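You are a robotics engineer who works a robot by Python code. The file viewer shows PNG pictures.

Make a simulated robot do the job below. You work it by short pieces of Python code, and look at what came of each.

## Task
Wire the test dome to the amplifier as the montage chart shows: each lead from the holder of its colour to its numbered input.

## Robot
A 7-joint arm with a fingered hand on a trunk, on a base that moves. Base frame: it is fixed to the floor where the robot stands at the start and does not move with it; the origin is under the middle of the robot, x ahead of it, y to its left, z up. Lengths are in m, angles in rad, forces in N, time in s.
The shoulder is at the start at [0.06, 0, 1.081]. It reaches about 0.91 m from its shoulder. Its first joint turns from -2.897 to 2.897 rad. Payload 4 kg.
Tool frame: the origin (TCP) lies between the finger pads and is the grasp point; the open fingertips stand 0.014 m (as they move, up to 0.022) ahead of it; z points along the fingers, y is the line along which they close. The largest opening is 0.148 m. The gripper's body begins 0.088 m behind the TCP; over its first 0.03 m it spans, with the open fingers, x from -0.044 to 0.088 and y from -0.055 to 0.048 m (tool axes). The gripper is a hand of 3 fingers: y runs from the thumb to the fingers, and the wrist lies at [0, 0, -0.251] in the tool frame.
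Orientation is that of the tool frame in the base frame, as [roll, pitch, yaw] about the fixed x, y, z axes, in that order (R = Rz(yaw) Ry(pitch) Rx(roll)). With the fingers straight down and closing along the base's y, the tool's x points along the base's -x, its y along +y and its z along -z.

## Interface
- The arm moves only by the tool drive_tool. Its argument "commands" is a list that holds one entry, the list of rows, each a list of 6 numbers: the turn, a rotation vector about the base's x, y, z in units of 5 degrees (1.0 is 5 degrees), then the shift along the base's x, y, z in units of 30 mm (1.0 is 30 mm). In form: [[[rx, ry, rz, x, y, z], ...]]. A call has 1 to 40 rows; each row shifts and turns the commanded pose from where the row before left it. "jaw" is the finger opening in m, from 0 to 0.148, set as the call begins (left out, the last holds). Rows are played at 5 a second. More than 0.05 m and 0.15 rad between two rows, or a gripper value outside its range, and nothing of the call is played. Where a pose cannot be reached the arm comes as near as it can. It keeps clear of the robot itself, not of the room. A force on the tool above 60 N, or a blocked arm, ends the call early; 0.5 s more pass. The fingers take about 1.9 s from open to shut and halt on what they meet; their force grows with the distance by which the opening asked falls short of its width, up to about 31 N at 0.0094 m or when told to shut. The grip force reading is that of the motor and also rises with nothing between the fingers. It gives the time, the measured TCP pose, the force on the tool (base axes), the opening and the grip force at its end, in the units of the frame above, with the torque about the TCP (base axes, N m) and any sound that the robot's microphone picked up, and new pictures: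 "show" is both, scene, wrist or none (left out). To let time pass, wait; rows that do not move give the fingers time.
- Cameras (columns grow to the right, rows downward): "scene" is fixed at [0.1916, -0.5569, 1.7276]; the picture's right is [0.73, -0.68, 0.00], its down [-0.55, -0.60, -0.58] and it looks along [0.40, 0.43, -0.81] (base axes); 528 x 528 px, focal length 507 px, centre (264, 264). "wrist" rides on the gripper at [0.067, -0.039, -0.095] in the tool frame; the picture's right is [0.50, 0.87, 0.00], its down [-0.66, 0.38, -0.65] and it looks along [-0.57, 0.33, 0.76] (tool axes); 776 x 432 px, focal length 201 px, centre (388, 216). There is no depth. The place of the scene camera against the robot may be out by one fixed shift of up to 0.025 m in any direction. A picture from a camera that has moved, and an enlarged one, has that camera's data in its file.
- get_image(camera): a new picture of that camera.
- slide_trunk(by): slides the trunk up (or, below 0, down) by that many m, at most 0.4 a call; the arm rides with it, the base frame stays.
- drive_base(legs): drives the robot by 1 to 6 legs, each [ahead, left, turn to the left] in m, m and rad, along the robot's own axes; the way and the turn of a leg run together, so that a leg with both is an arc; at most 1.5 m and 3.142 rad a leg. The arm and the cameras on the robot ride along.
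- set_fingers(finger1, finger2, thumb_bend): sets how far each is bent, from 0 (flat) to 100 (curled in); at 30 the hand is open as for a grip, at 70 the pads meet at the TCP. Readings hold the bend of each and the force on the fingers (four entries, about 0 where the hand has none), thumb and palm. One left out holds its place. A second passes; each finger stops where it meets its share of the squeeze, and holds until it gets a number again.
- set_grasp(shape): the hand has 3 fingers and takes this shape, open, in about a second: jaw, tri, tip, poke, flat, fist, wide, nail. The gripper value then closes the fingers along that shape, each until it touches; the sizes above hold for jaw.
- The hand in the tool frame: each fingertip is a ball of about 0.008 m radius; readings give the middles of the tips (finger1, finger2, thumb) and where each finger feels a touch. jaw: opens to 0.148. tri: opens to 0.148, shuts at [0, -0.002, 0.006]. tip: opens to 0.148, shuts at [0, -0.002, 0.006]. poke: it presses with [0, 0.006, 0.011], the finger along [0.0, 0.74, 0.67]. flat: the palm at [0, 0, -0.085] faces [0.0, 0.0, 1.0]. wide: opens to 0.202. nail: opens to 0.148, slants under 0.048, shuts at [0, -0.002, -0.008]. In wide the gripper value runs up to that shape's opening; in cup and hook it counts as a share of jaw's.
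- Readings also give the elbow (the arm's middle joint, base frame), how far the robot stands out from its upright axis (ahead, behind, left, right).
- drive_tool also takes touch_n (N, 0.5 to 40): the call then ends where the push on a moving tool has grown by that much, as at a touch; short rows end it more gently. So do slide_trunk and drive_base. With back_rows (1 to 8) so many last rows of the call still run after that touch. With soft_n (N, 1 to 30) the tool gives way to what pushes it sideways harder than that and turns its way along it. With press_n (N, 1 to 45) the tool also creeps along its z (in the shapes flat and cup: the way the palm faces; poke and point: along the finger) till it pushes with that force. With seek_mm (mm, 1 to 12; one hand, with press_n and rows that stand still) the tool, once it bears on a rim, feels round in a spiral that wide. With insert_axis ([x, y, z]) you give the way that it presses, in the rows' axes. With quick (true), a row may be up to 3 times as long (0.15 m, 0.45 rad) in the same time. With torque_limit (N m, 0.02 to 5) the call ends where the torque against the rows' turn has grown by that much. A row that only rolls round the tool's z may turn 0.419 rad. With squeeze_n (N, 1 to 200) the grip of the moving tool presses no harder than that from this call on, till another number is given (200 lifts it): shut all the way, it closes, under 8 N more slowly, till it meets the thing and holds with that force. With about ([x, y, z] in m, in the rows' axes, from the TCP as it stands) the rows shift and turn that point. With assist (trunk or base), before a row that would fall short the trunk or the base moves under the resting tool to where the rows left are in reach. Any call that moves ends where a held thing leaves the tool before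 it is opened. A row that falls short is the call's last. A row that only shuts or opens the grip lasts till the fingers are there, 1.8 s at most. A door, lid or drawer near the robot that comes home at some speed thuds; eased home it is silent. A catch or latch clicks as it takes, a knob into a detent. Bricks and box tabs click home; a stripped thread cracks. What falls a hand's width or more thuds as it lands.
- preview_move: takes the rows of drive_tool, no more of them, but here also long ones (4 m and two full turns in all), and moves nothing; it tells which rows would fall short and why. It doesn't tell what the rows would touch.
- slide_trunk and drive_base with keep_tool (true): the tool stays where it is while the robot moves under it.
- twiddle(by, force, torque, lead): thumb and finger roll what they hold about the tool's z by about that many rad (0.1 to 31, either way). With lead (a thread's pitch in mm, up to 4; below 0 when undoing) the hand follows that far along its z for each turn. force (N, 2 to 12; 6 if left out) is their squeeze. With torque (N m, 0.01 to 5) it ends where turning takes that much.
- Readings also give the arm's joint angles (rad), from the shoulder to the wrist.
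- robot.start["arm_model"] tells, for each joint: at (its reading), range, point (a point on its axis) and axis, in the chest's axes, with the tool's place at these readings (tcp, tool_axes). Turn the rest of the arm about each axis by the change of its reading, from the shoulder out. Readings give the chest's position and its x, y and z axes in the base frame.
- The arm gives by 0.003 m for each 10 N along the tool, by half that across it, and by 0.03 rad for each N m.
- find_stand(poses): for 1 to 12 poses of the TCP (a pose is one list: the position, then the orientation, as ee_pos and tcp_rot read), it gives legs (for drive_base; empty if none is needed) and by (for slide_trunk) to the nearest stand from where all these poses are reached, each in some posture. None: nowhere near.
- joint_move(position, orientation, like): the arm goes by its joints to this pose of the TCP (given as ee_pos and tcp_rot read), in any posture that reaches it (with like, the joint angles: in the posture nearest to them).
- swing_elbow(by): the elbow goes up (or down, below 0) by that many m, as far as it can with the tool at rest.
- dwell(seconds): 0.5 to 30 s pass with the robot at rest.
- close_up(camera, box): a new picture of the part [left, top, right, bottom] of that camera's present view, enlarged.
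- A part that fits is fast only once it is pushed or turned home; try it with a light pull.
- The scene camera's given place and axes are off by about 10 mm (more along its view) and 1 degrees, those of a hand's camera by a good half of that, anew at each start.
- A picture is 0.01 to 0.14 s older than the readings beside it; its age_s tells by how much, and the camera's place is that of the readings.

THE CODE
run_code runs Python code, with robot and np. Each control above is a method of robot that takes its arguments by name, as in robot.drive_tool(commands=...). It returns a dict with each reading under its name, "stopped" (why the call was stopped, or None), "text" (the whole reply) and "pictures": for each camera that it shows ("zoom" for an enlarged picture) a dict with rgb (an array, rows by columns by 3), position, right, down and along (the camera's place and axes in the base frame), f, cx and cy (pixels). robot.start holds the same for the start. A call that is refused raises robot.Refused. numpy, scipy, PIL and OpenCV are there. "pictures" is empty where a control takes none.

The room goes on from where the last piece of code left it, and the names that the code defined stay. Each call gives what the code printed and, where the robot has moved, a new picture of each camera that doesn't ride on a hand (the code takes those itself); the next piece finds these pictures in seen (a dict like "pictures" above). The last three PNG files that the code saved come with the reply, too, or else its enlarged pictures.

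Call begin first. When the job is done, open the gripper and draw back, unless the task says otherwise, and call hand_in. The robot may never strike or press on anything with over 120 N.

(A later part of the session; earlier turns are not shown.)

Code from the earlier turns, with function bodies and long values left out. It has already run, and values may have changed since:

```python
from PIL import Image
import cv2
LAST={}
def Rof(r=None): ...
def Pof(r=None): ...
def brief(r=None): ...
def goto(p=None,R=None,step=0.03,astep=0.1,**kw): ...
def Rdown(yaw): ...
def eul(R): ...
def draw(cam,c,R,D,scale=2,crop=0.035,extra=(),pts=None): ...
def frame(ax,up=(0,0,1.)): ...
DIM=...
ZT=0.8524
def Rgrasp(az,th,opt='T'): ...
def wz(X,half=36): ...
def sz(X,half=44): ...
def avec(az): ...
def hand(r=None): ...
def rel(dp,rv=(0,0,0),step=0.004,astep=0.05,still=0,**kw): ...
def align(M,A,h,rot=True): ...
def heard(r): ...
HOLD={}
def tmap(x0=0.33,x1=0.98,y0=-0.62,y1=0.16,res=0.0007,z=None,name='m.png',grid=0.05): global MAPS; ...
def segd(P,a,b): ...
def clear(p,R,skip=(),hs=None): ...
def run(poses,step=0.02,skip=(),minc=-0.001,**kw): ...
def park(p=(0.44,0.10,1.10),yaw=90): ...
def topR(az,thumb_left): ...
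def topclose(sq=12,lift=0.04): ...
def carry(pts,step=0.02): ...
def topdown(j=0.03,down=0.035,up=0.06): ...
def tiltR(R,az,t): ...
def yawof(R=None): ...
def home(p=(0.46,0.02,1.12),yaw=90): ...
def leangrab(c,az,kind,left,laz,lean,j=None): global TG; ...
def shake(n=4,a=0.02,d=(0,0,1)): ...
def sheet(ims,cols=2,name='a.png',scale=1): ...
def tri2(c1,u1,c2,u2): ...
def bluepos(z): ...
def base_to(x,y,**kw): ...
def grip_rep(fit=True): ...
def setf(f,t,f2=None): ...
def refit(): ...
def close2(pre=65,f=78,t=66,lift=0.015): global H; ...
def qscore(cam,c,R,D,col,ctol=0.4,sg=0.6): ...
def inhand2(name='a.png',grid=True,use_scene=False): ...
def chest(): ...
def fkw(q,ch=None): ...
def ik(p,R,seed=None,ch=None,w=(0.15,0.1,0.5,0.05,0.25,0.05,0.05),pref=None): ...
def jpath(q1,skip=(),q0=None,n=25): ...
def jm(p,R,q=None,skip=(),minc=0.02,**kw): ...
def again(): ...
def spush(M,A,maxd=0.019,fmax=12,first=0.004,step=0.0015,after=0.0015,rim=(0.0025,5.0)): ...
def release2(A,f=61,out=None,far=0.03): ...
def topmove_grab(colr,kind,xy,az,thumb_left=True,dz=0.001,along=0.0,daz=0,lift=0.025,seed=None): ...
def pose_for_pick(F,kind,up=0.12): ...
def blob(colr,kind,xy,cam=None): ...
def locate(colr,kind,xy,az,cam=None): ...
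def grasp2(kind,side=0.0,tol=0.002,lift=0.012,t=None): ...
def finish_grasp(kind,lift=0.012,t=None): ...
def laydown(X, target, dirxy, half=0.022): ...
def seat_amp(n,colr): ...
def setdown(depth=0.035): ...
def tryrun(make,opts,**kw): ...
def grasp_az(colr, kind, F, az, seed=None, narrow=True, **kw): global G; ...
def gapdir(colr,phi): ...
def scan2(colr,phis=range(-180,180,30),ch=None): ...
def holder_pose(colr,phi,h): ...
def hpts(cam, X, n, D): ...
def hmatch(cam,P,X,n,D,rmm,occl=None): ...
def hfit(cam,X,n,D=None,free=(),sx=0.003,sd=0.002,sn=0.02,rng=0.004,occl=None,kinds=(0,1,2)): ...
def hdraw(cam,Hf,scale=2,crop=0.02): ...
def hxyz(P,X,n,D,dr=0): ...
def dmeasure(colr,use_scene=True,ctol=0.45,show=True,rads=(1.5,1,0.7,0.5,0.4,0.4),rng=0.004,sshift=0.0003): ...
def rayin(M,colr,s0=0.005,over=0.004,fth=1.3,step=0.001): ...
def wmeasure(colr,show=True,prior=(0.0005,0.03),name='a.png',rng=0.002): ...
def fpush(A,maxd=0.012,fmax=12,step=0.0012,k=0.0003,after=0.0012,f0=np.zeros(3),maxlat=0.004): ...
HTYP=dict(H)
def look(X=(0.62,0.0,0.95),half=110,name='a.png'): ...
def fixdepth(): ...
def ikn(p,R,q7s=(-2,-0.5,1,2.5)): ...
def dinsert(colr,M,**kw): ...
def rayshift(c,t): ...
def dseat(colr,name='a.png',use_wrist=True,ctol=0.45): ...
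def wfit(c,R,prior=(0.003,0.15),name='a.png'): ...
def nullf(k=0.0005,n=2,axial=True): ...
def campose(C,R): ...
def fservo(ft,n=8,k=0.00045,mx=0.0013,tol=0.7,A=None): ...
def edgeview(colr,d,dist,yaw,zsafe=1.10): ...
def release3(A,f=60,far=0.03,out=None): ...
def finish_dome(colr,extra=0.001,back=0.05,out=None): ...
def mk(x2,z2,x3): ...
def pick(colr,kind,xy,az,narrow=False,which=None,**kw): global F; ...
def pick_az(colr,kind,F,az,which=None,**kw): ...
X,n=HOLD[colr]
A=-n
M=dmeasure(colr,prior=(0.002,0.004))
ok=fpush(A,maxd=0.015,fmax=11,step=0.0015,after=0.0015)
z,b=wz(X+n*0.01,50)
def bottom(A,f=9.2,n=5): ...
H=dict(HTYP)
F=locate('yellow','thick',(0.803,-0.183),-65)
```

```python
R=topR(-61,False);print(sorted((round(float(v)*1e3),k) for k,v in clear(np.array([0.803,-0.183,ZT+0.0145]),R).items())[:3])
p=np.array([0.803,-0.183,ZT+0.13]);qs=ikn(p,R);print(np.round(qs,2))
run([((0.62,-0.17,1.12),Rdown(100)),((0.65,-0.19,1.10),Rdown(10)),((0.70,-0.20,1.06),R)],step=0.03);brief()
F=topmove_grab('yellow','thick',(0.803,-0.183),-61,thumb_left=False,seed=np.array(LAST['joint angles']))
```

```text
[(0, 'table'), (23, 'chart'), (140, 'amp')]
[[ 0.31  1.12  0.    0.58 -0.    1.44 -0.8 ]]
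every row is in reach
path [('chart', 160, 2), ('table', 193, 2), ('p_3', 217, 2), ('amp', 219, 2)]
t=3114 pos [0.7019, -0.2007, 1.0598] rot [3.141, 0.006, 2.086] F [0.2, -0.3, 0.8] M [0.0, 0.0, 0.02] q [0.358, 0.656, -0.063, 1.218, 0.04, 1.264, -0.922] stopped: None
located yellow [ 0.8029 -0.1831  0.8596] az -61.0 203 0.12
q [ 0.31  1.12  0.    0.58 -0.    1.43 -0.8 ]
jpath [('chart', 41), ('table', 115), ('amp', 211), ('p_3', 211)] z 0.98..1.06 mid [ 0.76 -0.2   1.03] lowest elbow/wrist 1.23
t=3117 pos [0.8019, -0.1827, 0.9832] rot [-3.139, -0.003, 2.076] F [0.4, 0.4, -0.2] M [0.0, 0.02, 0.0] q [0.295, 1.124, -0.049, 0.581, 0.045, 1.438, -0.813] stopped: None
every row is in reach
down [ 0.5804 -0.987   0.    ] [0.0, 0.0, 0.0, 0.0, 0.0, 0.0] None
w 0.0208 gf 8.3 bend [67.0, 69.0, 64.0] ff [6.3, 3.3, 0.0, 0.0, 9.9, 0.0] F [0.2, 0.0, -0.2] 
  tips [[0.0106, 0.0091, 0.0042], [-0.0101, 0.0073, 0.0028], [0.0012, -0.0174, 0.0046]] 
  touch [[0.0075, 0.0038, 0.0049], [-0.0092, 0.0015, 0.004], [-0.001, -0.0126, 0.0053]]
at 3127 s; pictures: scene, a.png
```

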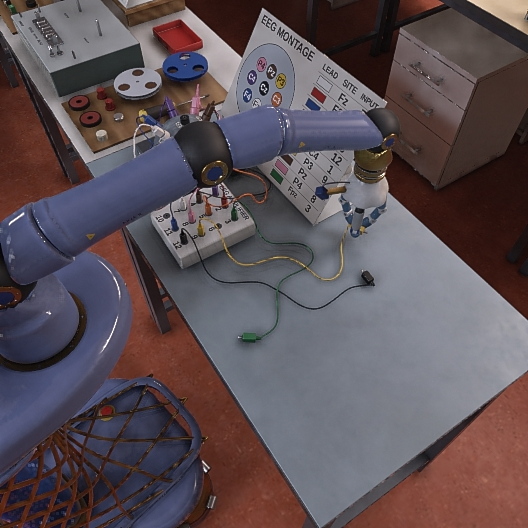

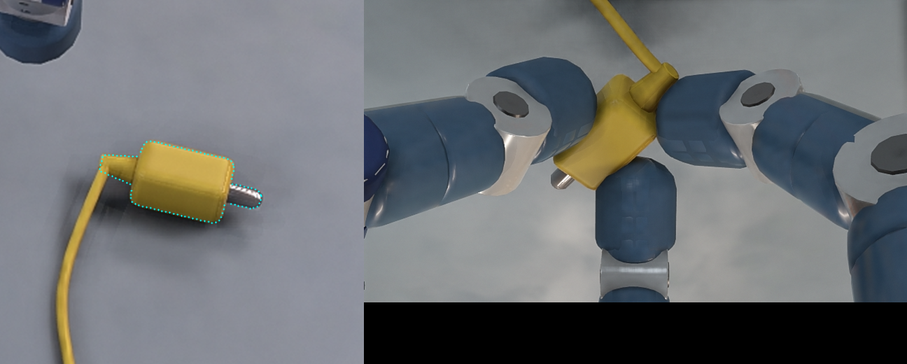

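```python
carry([(0.77,-0.21,0.925,-65),(0.69,-0.26,0.925,-75),(0.655,-0.305,0.895,-82)],step=0.012);hand()
topdown(j=0.031);goto(Pof()+[-0.03,0.03,0.10]);
tmap(0.40,0.92,-0.40,0.10,0.0006)
```

```text
every row is in reach
path [('chart', 23, 0), ('table', 28, 2), ('amp', 155, 0), ('p_3', 167, 0)]
w 0.0197 gf 8.7 bend [68.0, 69.0, 64.0] ff [6.2, 3.6, 0.0, 0.0, 5.8, 0.0] F [0.0, 0.6, 0.1] 
  tips [[0.0109, 0.0083, 0.003], [-0.0095, 0.0075, 0.0045], [0.0001, -0.0173, 0.0054]] 
  touch [[0.007, 0.0046, 0.0046], [-0.0083, 0.0016, 0.0042], [-0.0021, -0.0123, 0.0043]]
placed at [0.6566, -0.3048, 0.867] True [8.4, 5.5, 0.0, 0.0, 8.8, 0.0]
at 3142 s; pictures: scene, m.png
```

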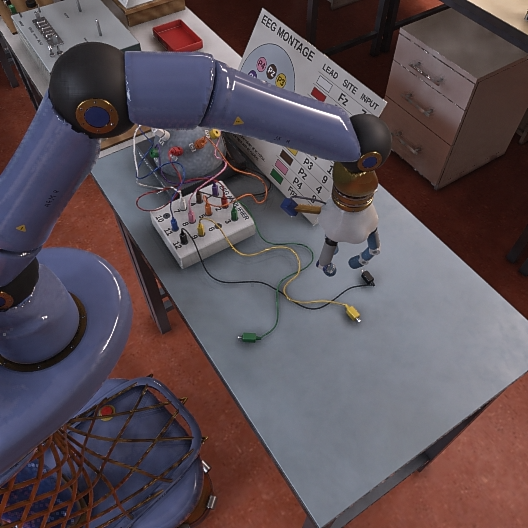

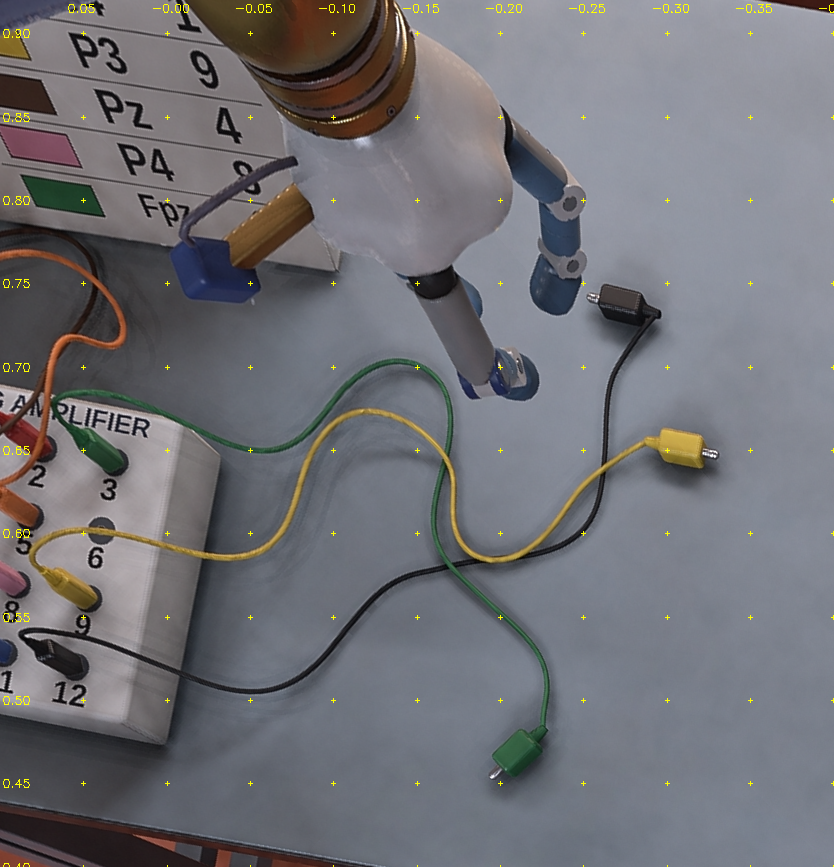

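```python
run([((0.60,-0.25,1.06),Rgrasp(-100,20))],step=0.03)
pick('yellow','thick',(0.651,-0.31),-100)
```

```text
every row is in reach
path [('table', 165, 0), ('chart', 235, 0), ('p_3', 245, 0), ('amp', 246, 0)]
located yellow [ 0.6506 -0.3096  0.8596] az -100.9 209 0.14
[[ 0.07  0.79 -0.15  1.58 -1.01  1.1  -0.91]]
q [ 0.07  0.79 -0.15  1.58 -1.01  1.1  -0.91]
jpath [('table', 119), ('chart', 150), ('p_3', 176), ('amp', 187)] z 0.99..1.06 mid [ 0.62 -0.27  1.02] lowest elbow/wrist 1.14
t=3148 pos [0.656, -0.2823, 0.993] rot [-2.18, -0.001, 2.952] F [-0.2, 0.6, 0.1] M [0.02, 0.0, 0.0] q [0.061, 0.789, -0.169, 1.578, -0.993, 1.094, -0.923] stopped: None
every row is in reach
t=3150 pos [0.6555, -0.2817, 0.8929] rot [-2.176, -0.004, 2.95] F [-0.3, 0.3, -0.2] M [0.0, 0.0, -0.01] q [0.047, 1.002, -0.188, 1.541, -1.03, 0.998, -0.759] stopped: None
wrist [ 0.6526 -0.3112  0.8596] az -101.1 142 0.11 diff [ 2.0111 -1.5399  0.0534] cam-ee [ 1.2877 -1.773  -0.088 ]
touch dz -1.4 xy [-1.3348  2.4244] [0.8, 1.1, 0.1, 0.1, 0.0, 0.0] [-0.2, 0.5, 1.6] [[0.0222, 0.0181, 0.0111], [-0.0219, 0.0179, 0.0112], None]
w 0.0136 gf 19.8 bend [68.0, 69.0, 68.0] ff [16.5, 16.0, 0.0, 0.0, 10.3, 0.0] F [-0.4, 0.0, -0.2] 
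  tips [[0.0125, 0.0042, 0.0055], [-0.0115, 0.0034, 0.0052], [-0.0007, -0.0069, 0.0029]] 
  touch [[0.0083, 0.0041, 0.0041], [-0.0062, 0.0037, 0.0052], [-0.0001, -0.003, 0.0056]]
w 0.0135 gf 20.4 bend [68.0, 69.0, 68.0] ff [17.8, 17.3, 0.0, 0.1, 9.6, 0.0] F [0.0, -0.1, 0.5] 
  tips [[0.0125, 0.0042, 0.0055], [-0.0119, 0.0039, 0.0051], [-0.0007, -0.0069, 0.0029]] 
  touch [[0.0077, 0.0035, 0.005], [-0.0065, 0.0031, 0.005], [-0.0002, -0.0035, 0.0053]]
inhand [ 1.1762 -1.6935  8.2795] [ 0.0225 -0.5958  0.8028] fw 7.7 dn 3.6 ang 36.6 support 108 rms 0.08
  t=3160 bend [68.0, 69.0, 64.0] ff [11.8, 11.7, 0.5] w 0.0054 contacts (along, below centre) mm [(-5.4, 1.0), (-5.1, -0.8), (1.8, -6.4)]
t=3160 pos [0.6535, -0.3069, 0.8824] rot [-2.185, 0.001, 2.95] F [-0.8, 0.0, -0.6] M [0.0, 0.0, 0.0] q [0.086, 1.028, -0.208, 1.529, -1.047, 0.946, -0.764] stopped: None
at 3160 s; pictures: scene, a.png, b.png
```

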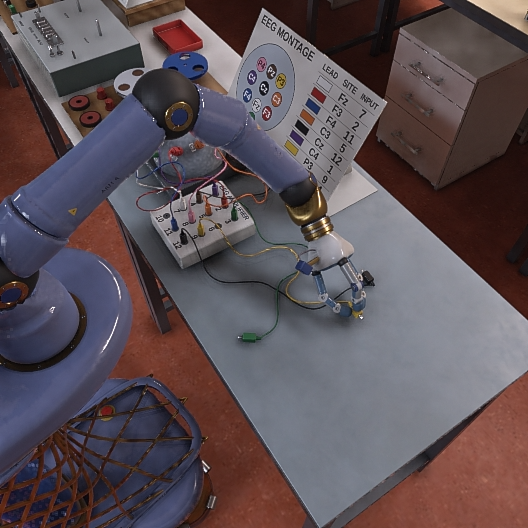

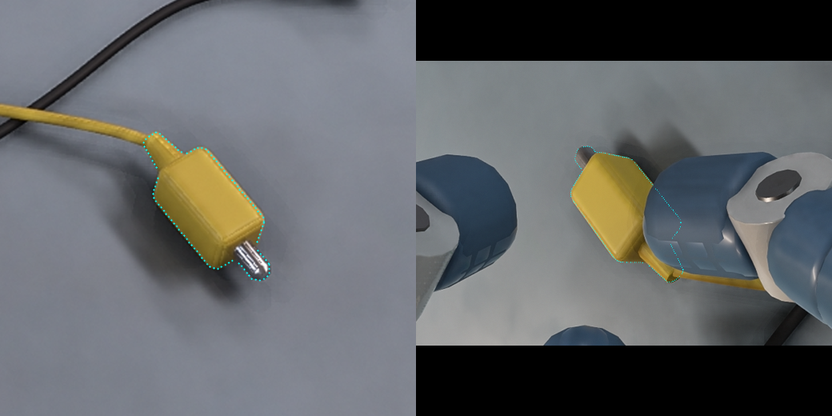

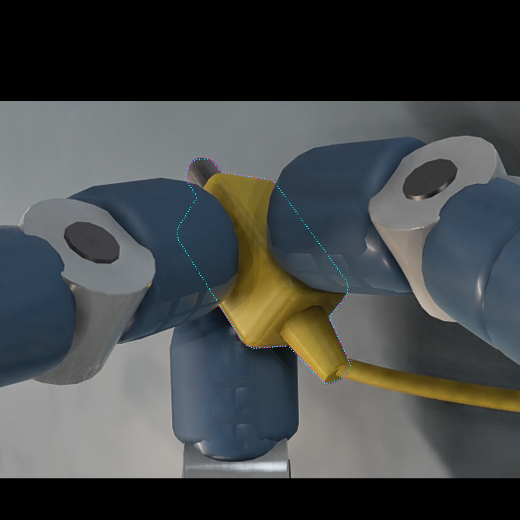

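```python
run([((0.63,-0.26,0.98),Rgrasp(-105,45)),((0.58,-0.14,1.12),Rgrasp(-125,20))],step=0.012)
inhand2(name='b.png',grid=False,use_scene=True);H['c']=(H['c']+fixdepth())/2
colr='yellow';X,n=HOLD[colr];A=-n;PHI=8
p1,Ri=holder_pose(colr,PHI,0.045);print(p1,eul(Ri))
run([((0.56,-0.02,1.22),Rgrasp(-170,10)),((0.60,0.12,1.24),Rgrasp(150,10)),((0.70,0.16,1.19),Ri)],step=0.012);brief();grip_rep(False)
look((0.64,0.05,1.0))
```

```text
every row is in reach
path [('table', 19, 0), ('chart', 105, 0), ('p_3', 113, 0), ('amp', 120, 0)]
inhand [ 1.1882 -1.5373  8.3839] [ 0.0336 -0.5934  0.8042] fw 7.7 dn 3.8 ang 36.5 support 166 rms 0.11
  t=3166 bend [68.0, 69.0, 64.0] ff [11.7, 11.7, 0.5] w 0.005 contacts (along, below centre) mm [(-5.2, 0.5), (-5.1, -0.5), (0.3, -5.2)]
depth fix 1.0 (xm 0.6) -> [ 0.65   -1.231   9.2293]
[0.7595 0.1454 1.01  ] [-2.9831433603783992, -0.05866470249094613, 0.7182975502424338]
every row is in reach
path [('p_orange', 182, 2), ('p_brown', 190, 2), ('h_black', 204, 2), ('h_orange', 213, 2)]
t=3175 pos [0.6993, 0.1592, 1.1889] rot [-2.982, -0.059, 0.721] F [-0.5, -0.1, -0.5] M [0.0, -0.01, 0.05] q [-0.202, 0.602, -0.007, 0.923, 0.173, 1.644, 1.063] stopped: None
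  t=3175 bend [69.0, 69.0, 64.0] ff [11.8, 11.9, 0.4] w 0.0049 contacts (along, below centre) mm [(-5.4, -0.0), (-6.3, -1.2), (1.8, -6.0)]
at 3175 s; pictures: scene, b.png, a.png
```

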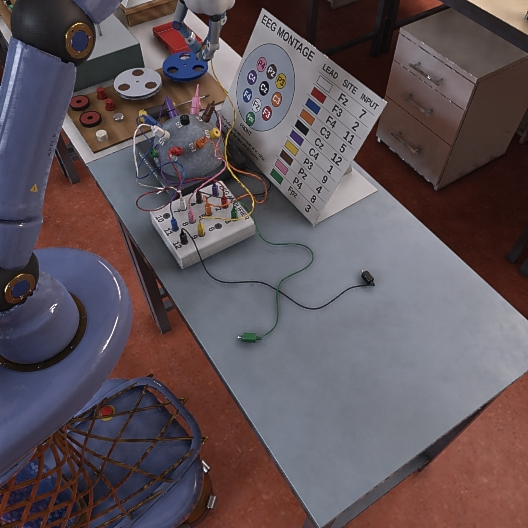

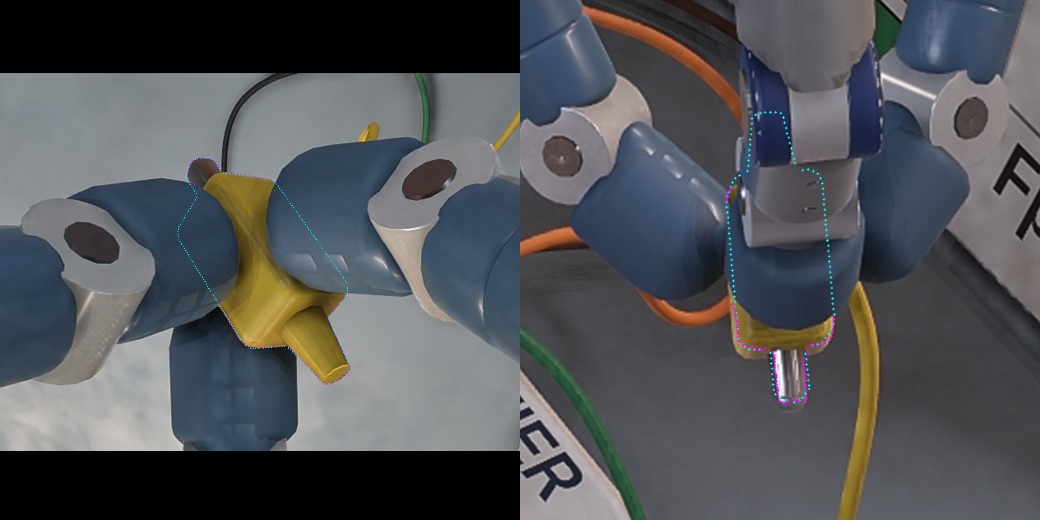

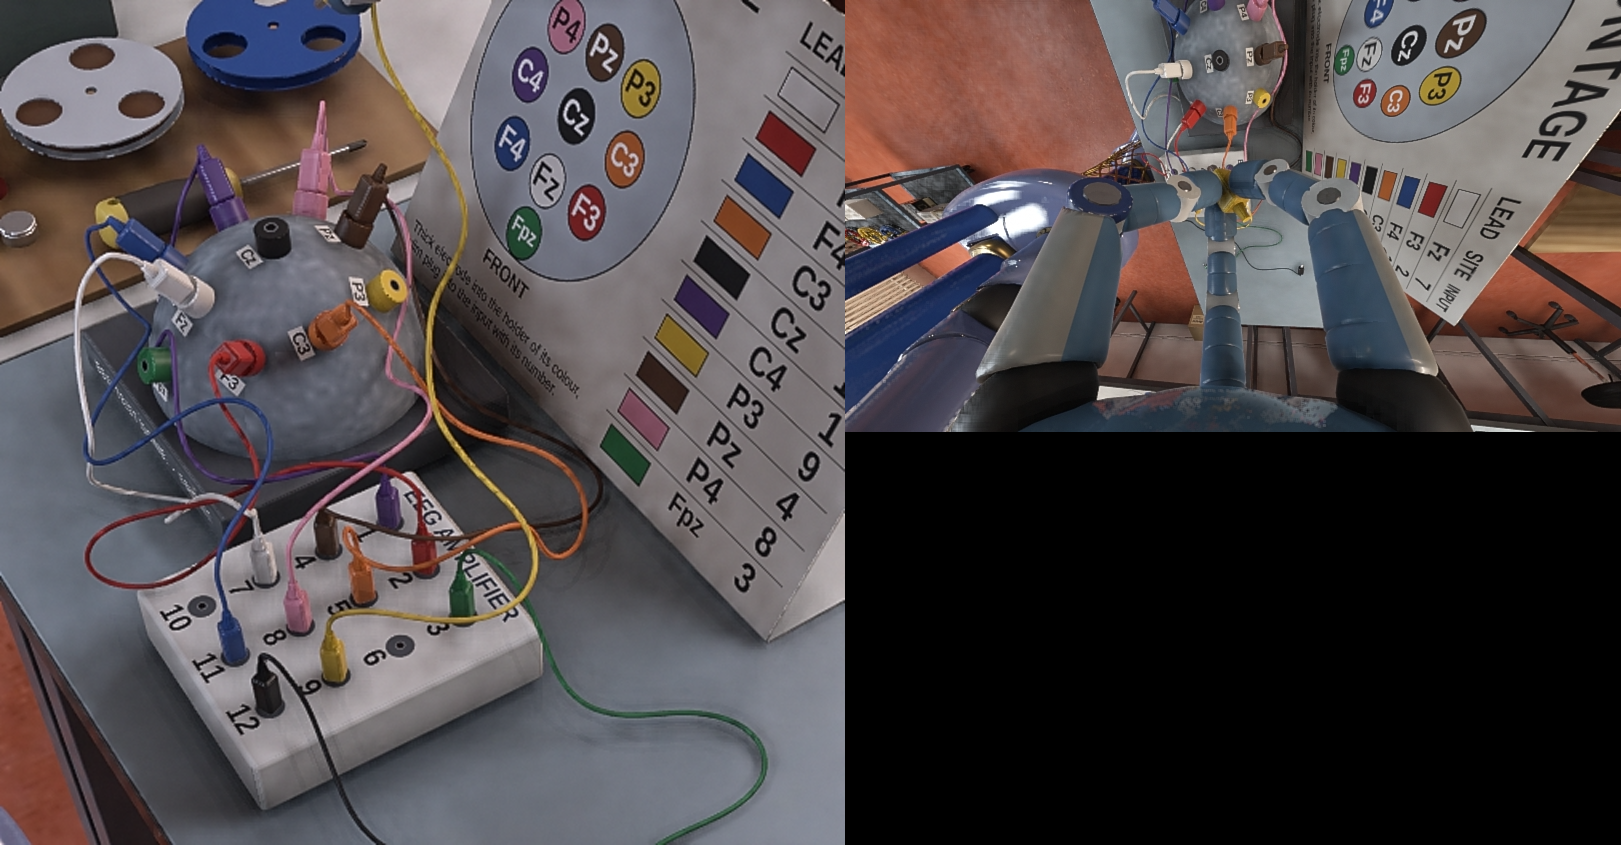

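```python
p2,Ri=holder_pose(colr,PHI,0.02)
run([((0.745,0.16,1.09),Ri),(p1,Ri),(p2,Ri)],step=0.008,skip=(colr,));brief();grip_rep(False)
M=dmeasure(colr,rads=(2.5,1.5,1,0.7,0.5,0.4),rng=0.005)
look((0.68,0.08,0.97),80,'b.png')
```

```text
every row is in reach
path [('dome', 52, 2), ('p_brown', 53, 2), ('p_orange', 53, 2), ('h_orange', 60, 2)]
t=3182 pos [0.7484, 0.1597, 0.9945] rot [-2.986, -0.058, 0.717] F [0.4, -0.4, 0.4] M [-0.02, -0.02, 0.0] q [-0.19, 0.84, -0.009, 1.105, 0.18, 1.232, 0.983] stopped: None
  t=3182 bend [69.0, 69.0, 64.0] ff [11.9, 11.8, 0.4] w 0.0049 contacts (along, below centre) mm [(-6.1, 0.6), (-5.4, -1.0), (1.0, -7.0)]
holder shift [-1.1 -0.4  0.6] sup 92 
 h 20.5 lat [ 0.0388 -0.1787 -0.1731] tilt 2.2 inhand [ 0.1898 -0.6794 10.0228] [ 0.0655 -0.6138  0.7867] n [116, 50] rms 0.12
at 3182 s; pictures: scene, a.png, b.png
```

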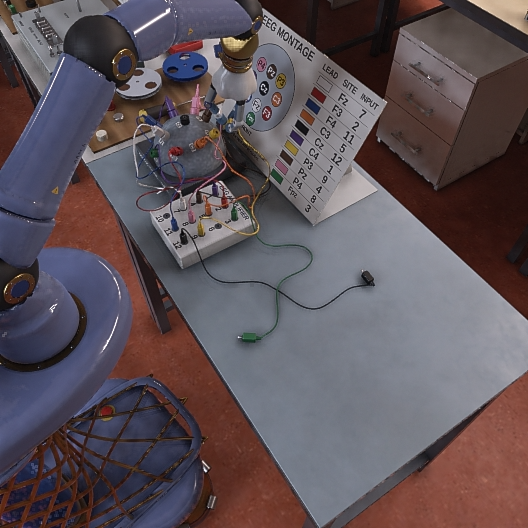

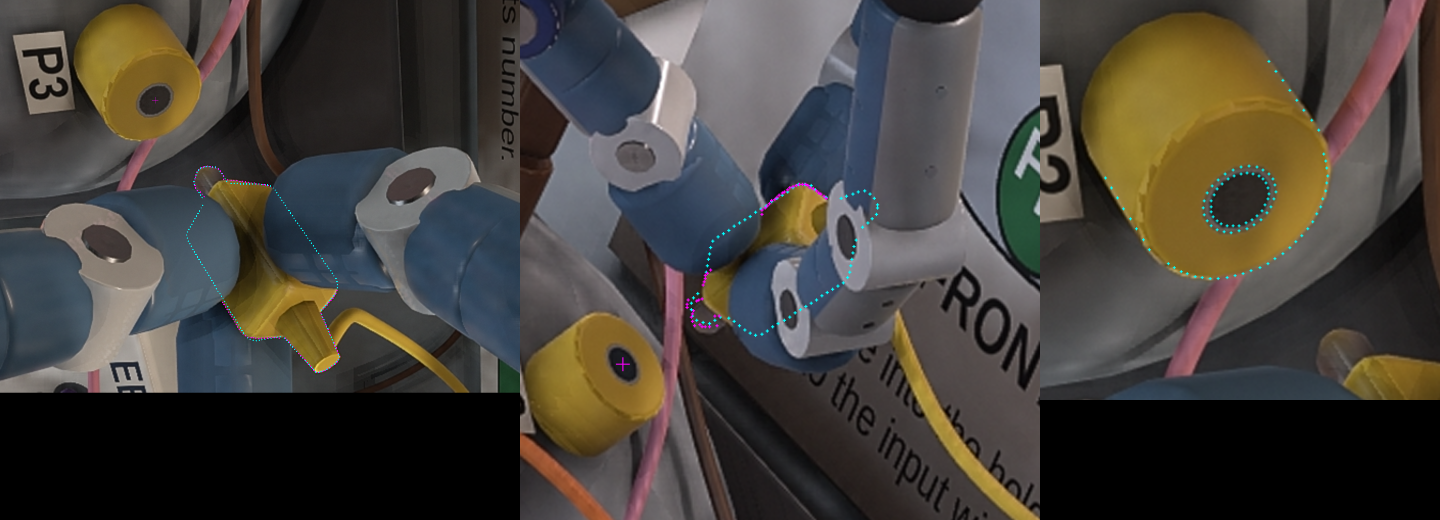

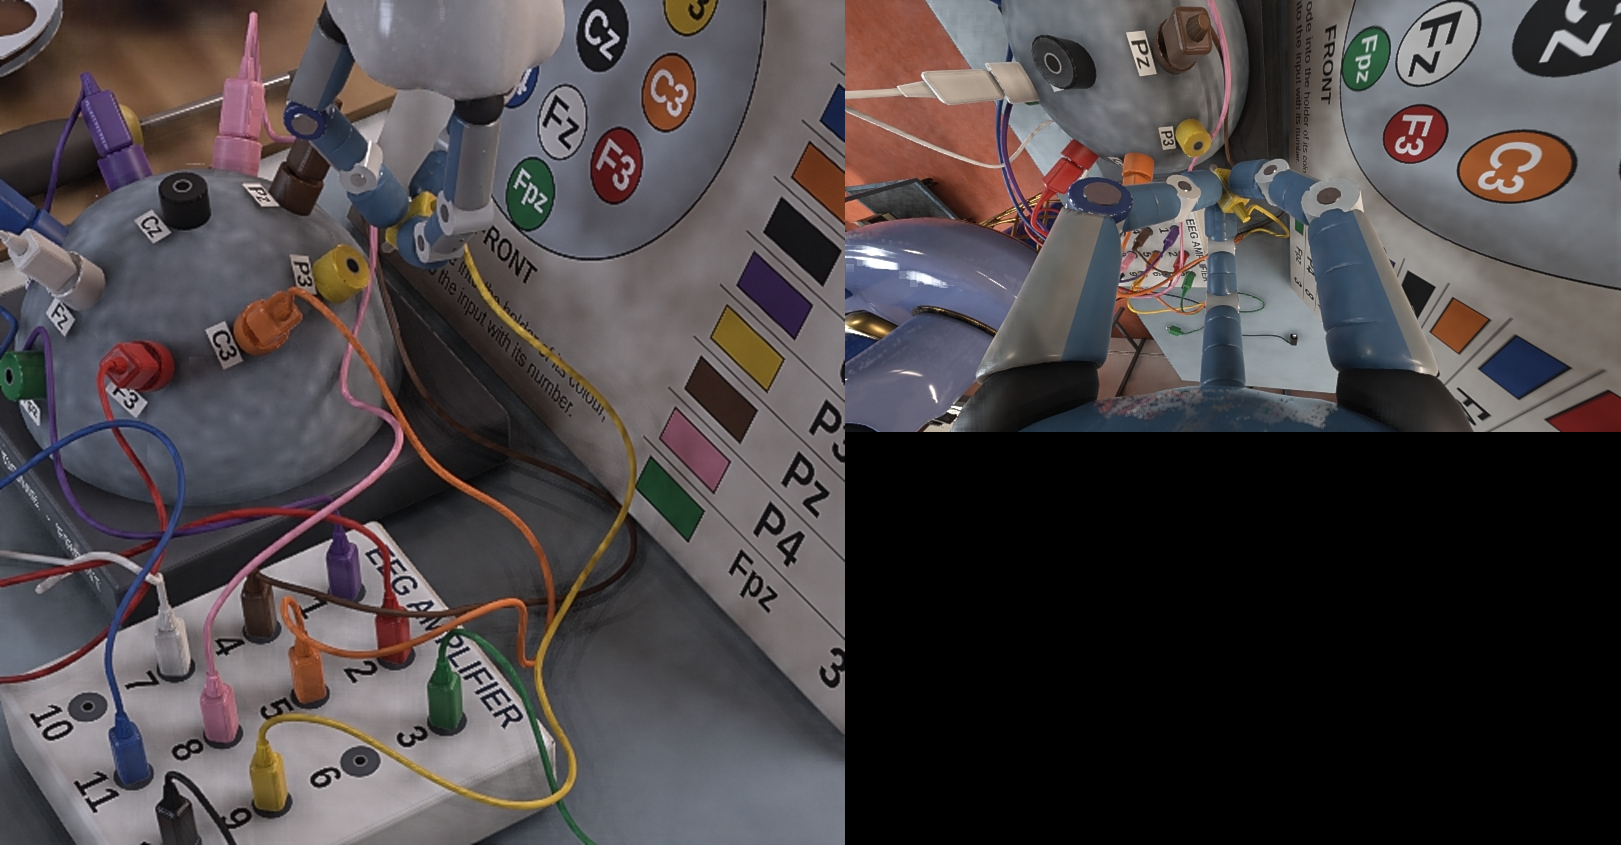

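```python
Hk=dict(H);align(M,A,0.007,rot=False)
def showM(M,name='a.png',crop=0.025):
    F=M['F'];sheet([draw(cm,F['c']+F['sh'][i],F['R'],DIM['thick'],scale=3,pts=F['data'][i][2],extra=[X],crop=crop) for i,cm in enumerate(M['cs'])],2,name)
M=dmeasure(colr,rads=(2.5,1.5,1,0.7,0.5,0.4),show=False);showM(M,'a.png',0.03)
H.update(c=rayshift(Hk['c'],0.003));M2=dmeasure(colr,prior=(0.003,0.01),show=False);showM(M2,'b.png',0.03)
```

```text
holder shift [ 0.4 -0.2 -0. ] sup 83 
 h 5.6 lat [-0.7527 -1.3902 -0.7222] tilt 1.7 inhand [ 0.5    -0.7912  9.4768] [ 0.0289 -0.5743  0.8182] n [114, 53] rms 0.12
holder shift [ 0.4 -0.1 -0. ] sup 84 
 h 5.6 lat [-0.7077 -0.8082 -0.26  ] tilt 0.7 inhand [ 0.6374 -0.9118  9.3659] [ 0.0431 -0.5902  0.8061] n [114, 53] rms 0.12
at 3183 s; pictures: scene, a.png, b.png
```

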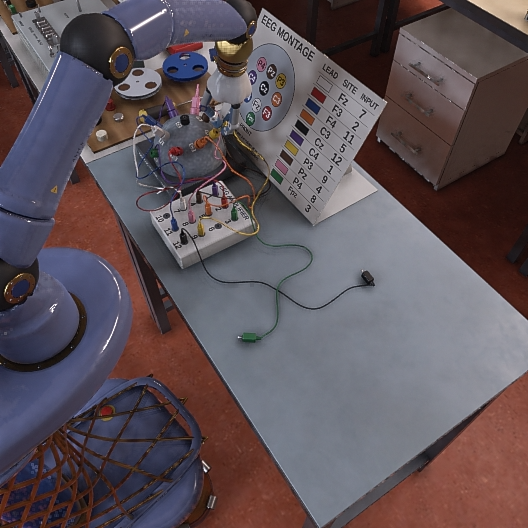

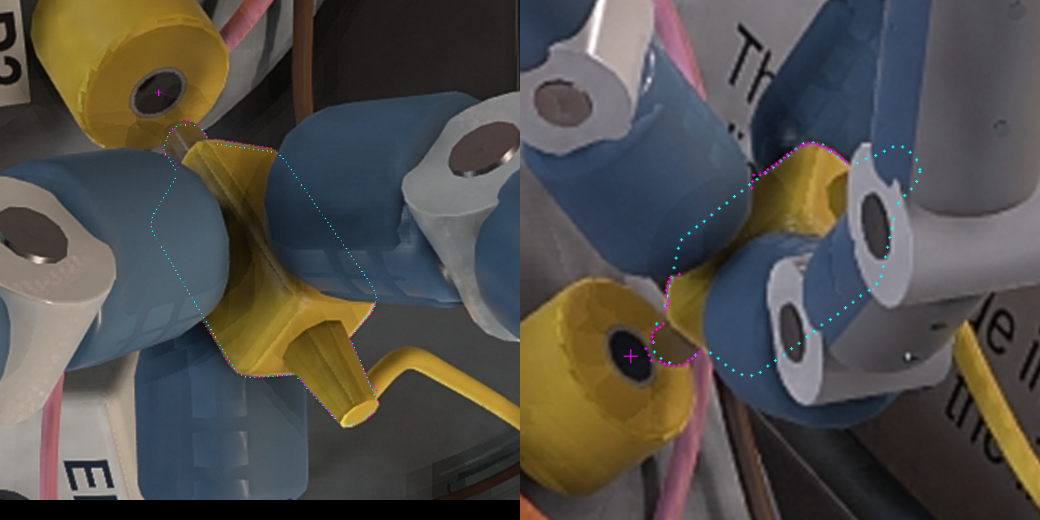

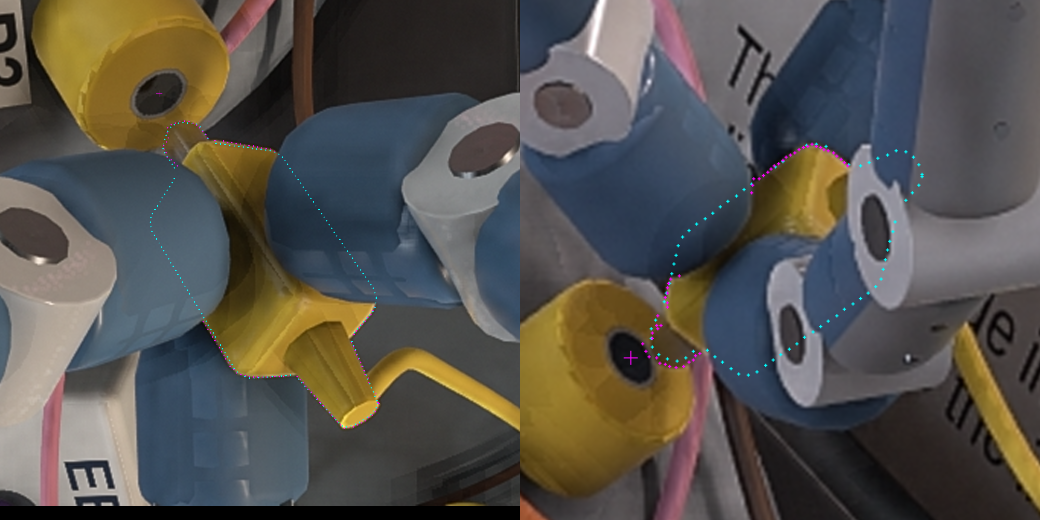

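```python
H.update(c=M['c'],R=M['R']);align(M,A,0.003);M=dmeasure(colr,show=True);H.update(c=M['c'],R=M['R'])
assert np.linalg.norm(M['lat'])<0.0025
align(M,A,-0.001,rot=False)
ok=fpush(A,maxd=0.015,fmax=11,step=0.0015,after=0.001);print(ok);grip_rep(False)
if ok: bottom(A)
z,b=wz(X+n*0.01,50);sheet([z,sz(X+n*0.01,24)],2,'b.png')
```

```text
holder shift [-0.9  0.6  0.2] sup 66 
 h 4.3 lat [0.5167 1.5019 0.9559] tilt 3.3 inhand [ 0.4145 -0.8244  9.681 ] [ 0.061  -0.6083  0.7914] n [117, 49] rms 0.11
d -0.5 fa 2.6 fl [0.3 0.7 0.4] [12.5, 11.7, 0.7] [] 
d 3.1 fa 3.7 fl [0.5 1.  0.5] [12.6, 11.9, 0.7] [] 
d 3.8 fa 4.1 fl [-0.1  0.5  0.5] [12.7, 12.3, 0.7] [] 
d 2.7 fa 5.6 fl [0.2 0.6 0.4] [13.0, 12.2, 0.6] [] 
d 4.1 fa 6.0 fl [-0.2  0.6  0.7] [13.0, 12.8, 0.6] [] 
d 3.6 fa 7.9 fl [0.  0.4 0.4] [13.4, 13.2, 0.4] [] 
d 7.5 fa 6.4 fl [-0.7  0.5  0.8] [13.2, 13.0, 0.6] ['heard: snap'] 
after d 8.1 fa 7.4 []
True
  t=3194 bend [68.0, 69.0, 64.0] ff [13.6, 12.7, 0.6] w 0.0056 contacts (along, below centre) mm [(-5.4, -1.5), (-7.6, -1.1), (1.2, -6.8)]
press 8.3 [-0.7  1.3  1.5] []
press 9.6 [-0.7  1.   1.2] []
at 3196 s; pictures: scene, a.png, b.png
```

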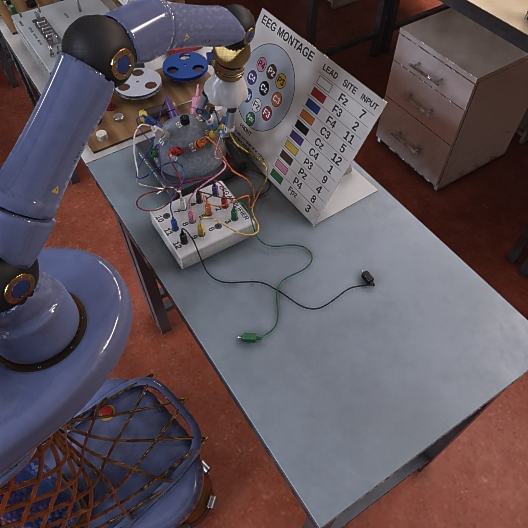

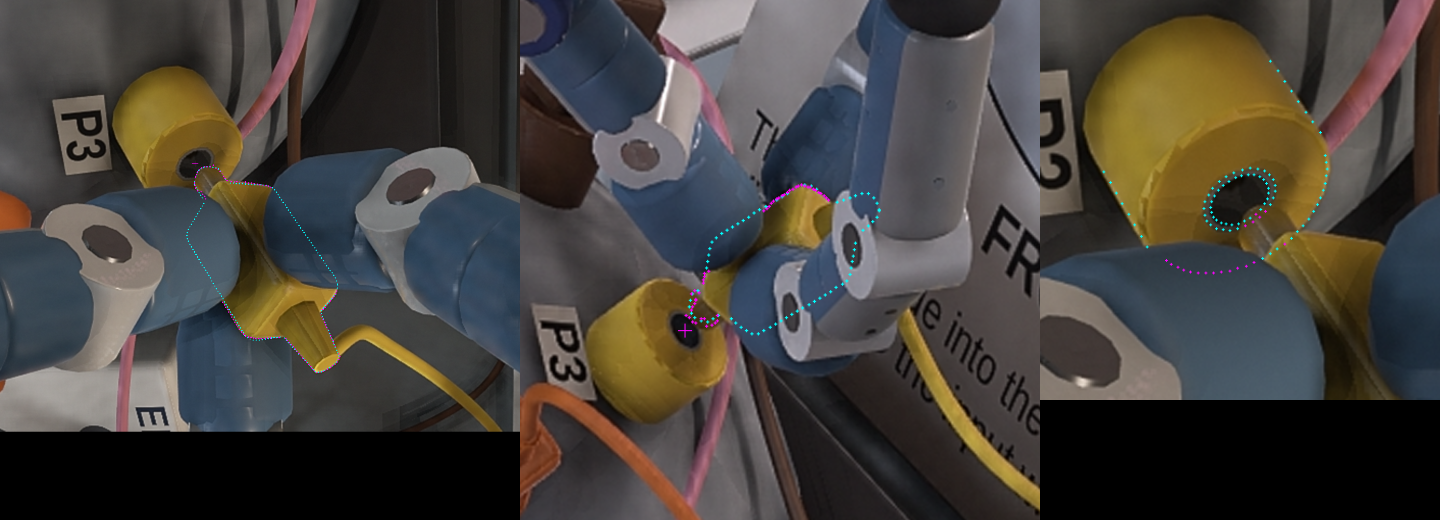

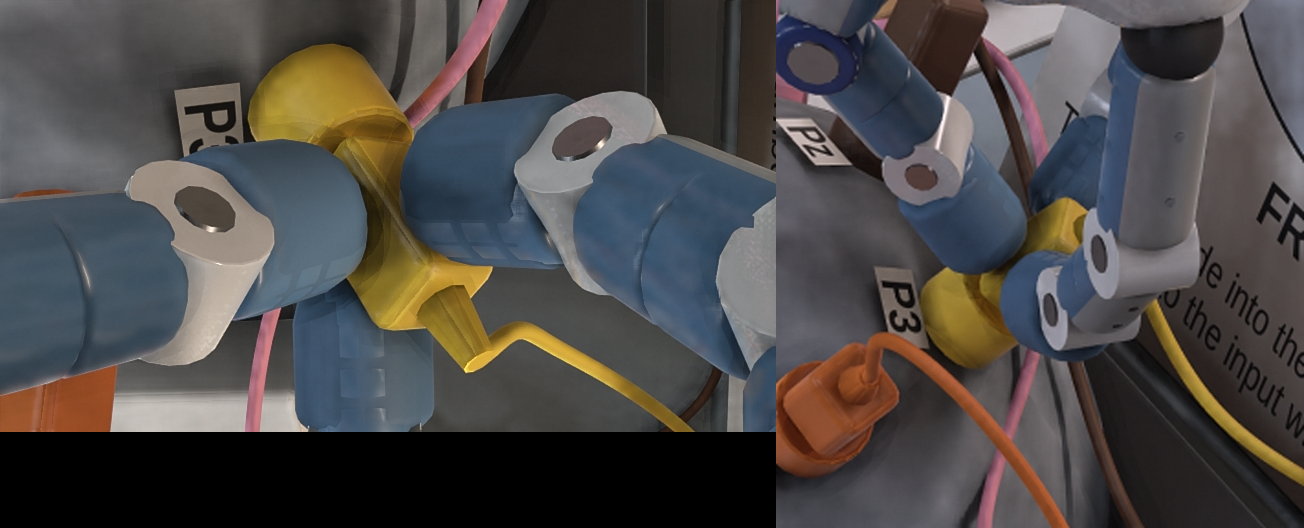

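```python
r=rel(-gapdir(colr,0)*0.001+A*0.0006,step=0.001,still=3);fv=np.array(r['mean force']);print(-(fv@A),np.round(fv-A*(fv@A),1))
finish_dome('yellow',extra=0)
```

```text
10.490862381419516 [-0.3  1.3  1.3]
unloaded 10.4 -> [2.38, -2.22, 4.84] []
[60.0, 61.0, 59.0] [0.0, 0.0, 0.0, 0.0, 0.0, 0.0] [-0.5, 0.1, 0.6] [] [-0.0002, -0.027, 0.0065]
[-0.2, -0.1, -0.6] None []
[-0.8, 0.4, -0.6] None []
every row is in reach
path [('p_brown', 44, 0), ('p_orange', 45, 0), ('dome', 55, 0), ('h_brown', 57, 0)]
yellow gap 0.0 score 0.75
yellow gap 1.6 score 0.62
at 3205 s; pictures: scene, a.png
```

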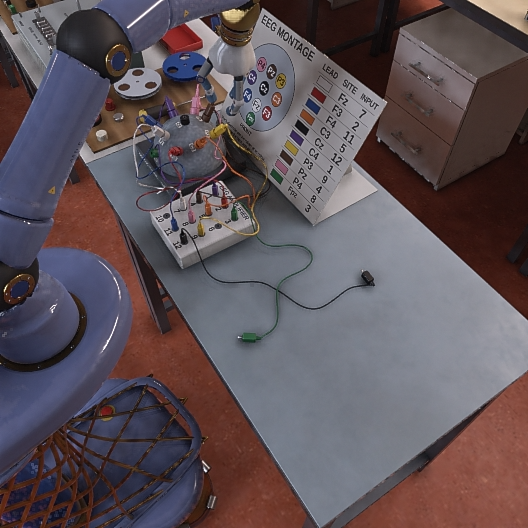

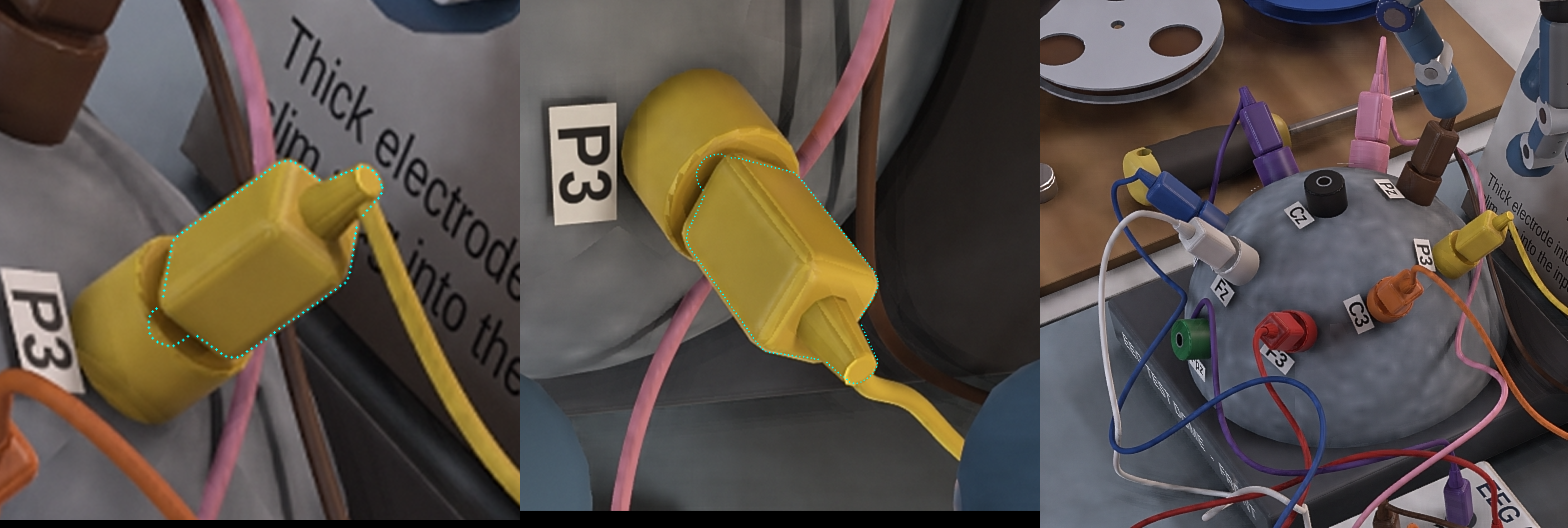

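```python
H=dict(HTYP);scan2('green',range(-120,121,20))
run([((0.72,0.13,1.13),Rof()),((0.58,0.12,1.14),Rdown(40)),((0.47,0.20,1.10),Rdown(20))],step=0.03);brief()
Xg,ng=HOLD['green'];cg=np.array([0.56,0.25,0.94])
v1,b1=wz(cg,110);s1=sz(cg,60)
sheet([s1,v1],2,'a.png',1.35)
```

```text
-120 gap az 66 tilt 86 wrist [0.34 0.18 0.95] yaw 114 [('table', -20), ('dome', 21), ('p_white', 27)]
-100 gap az 75 tilt 76 wrist [0.36 0.16 0.99] yaw 146 [('table', 2), ('dome', 21), ('p_white', 25)]
-80 gap az 83 tilt 65 wrist [0.38 0.16 1.04] yaw -167 [('amp', 14), ('dome', 21), ('p_white', 27)]
-60 gap az 92 tilt 54 wrist [0.4  0.17 1.08] yaw -135 [('dome', 21), ('p_red', 24), ('amp', 30)]
-40 gap az 105 tilt 43 wrist [0.42 0.2  1.12] yaw -119 [('dome', 21), ('p_white', 25), ('p_red', 26)]
-20 gap az 127 tilt 35 wrist [0.44 0.24 1.14] yaw -109 [('p_white', 12), ('dome', 21), ('h_white', 26)]
0 gap az 169 tilt 32 wrist [0.45 0.29 1.15] yaw -101 [('p_white', -1), ('dome', 20), ('h_white', 23)]
20 gap az -148 tilt 35 wrist [0.46 0.34 1.14] yaw -92 [('p_white', 11), ('dome', 20), ('h_white', 26)]
40 gap az -126 tilt 43 wrist [0.46 0.39 1.12] yaw -82 [('dome', 20), ('p_white', 25), ('p_blue', 26)]
60 gap az -114 tilt 54 wrist [0.45 0.42 1.08] yaw -66 [('dome', 20), ('p_blue', 23), ('p_white', 33)]
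80 gap az -105 tilt 65 wrist [0.43 0.44 1.04] yaw -34 [('dome', 20), ('p_white', 27), ('h_white', 32)]
100 gap az -97 tilt 76 wrist [0.41 0.45 0.99] yaw 13 [('dome', 20), ('p_white', 25), ('h_white', 30)]
120 gap az -88 tilt 86 wrist [0.39 0.43 0.95] yaw 45 [('dome', 20), ('p_white', 27), ('h_white', 30)]
every row is in reach
path [('p_yellow', 60, 0), ('p_brown', 76, 0), ('p_orange', 77, 0), ('h_yellow', 92, 0)]
t=3209 pos [0.4674, 0.2007, 1.0994] rot [3.138, -0.002, 0.352] F [-0.8, 0.3, -0.2] M [-0.03, -0.01, -0.06] q [-0.49, 0.003, 0.106, 2.039, -0.005, 1.098, 1.831] stopped: None
at 3209 s; pictures: scene, a.png
```

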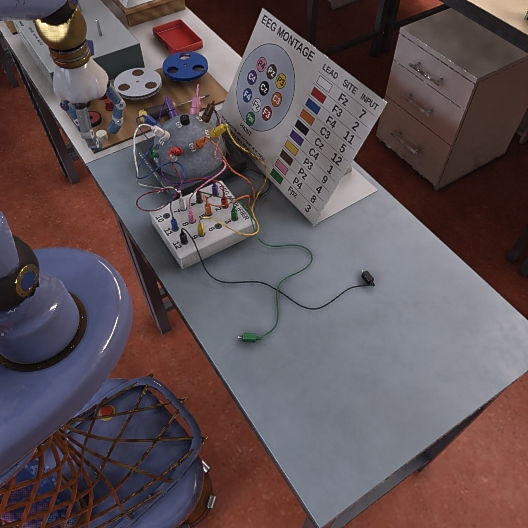

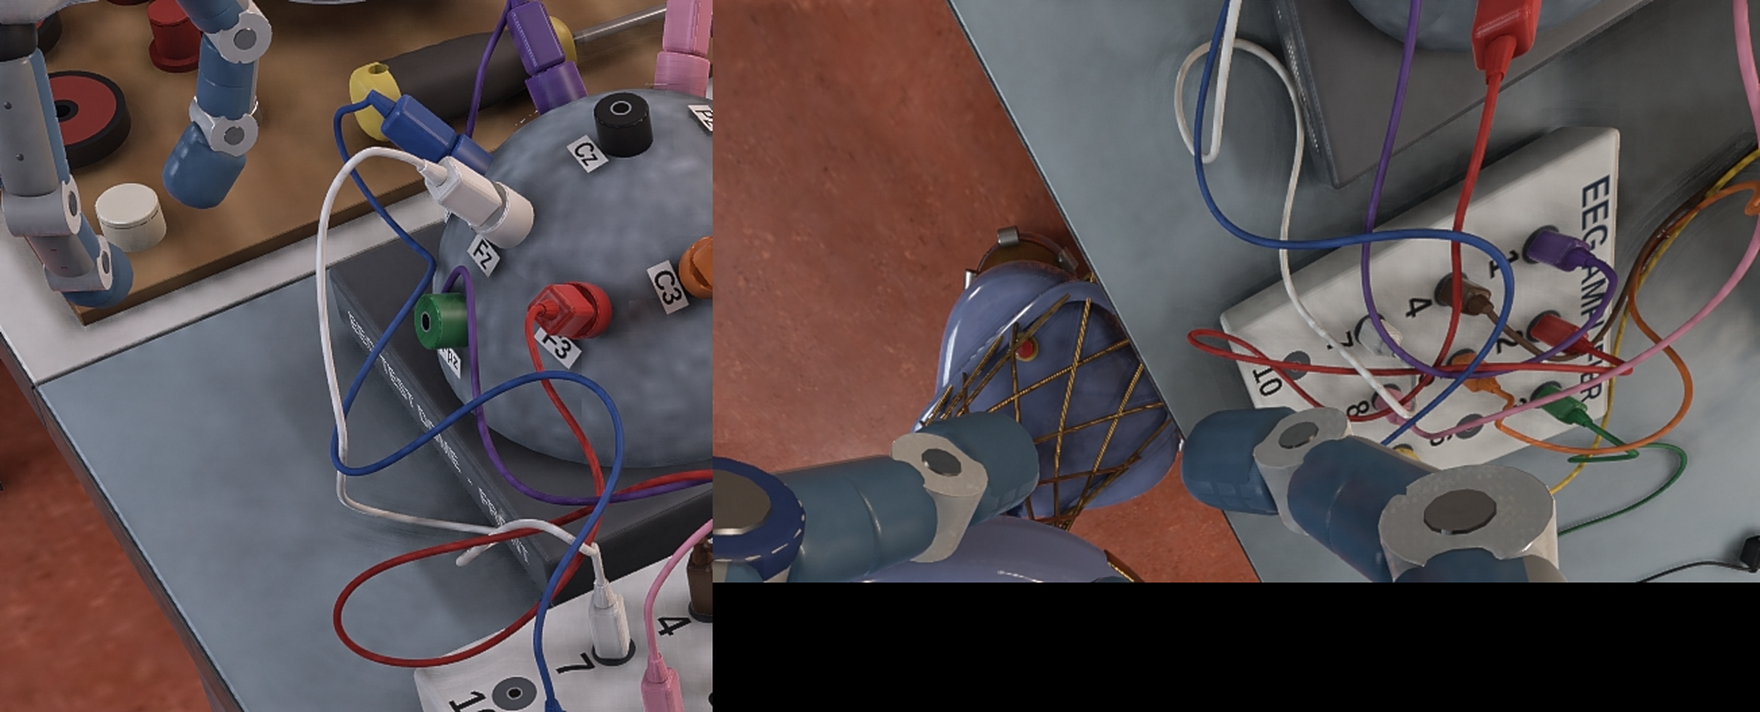

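```python
run([((0.48,0.34,1.10),Rdown(20))],step=0.03)
v1,b1=wz(cg,90);s1=sz(cg,60)
def grid(cam,scale=2,step=50):
    im=cv2.resize(np.asarray(cam['rgb']).astype(np.uint8),None,fx=scale,fy=scale,interpolation=cv2.INTER_CUBIC).copy()
    for u in range(0,cam['rgb'].shape[1],step):
        cv2.putText(im,str(u),(u*scale+2,12),0,0.4,(255,255,0),1)
        for v in range(0,cam['rgb'].shape[0],step): cv2.drawMarker(im,(u*scale,v*scale),(255,255,0),0,5,1)
    for v in range(step,cam['rgb'].shape[0],step): cv2.putText(im,str(v),(2,v*scale-2),0,0.4,(255,255,0),1)
    return im
Image.fromarray(grid(v1)).save('a.png');Image.fromarray(grid(s1)).save('b.png');print(v1['position'])
```

```text
every row is in reach
path [('p_white', 135, 0), ('p_red', 152, 0), ('p_blue', 161, 0), ('h_white', 174, 0)]
[0.53   0.3911 1.1936]
at 3210 s; pictures: scene, a.png, b.png
```

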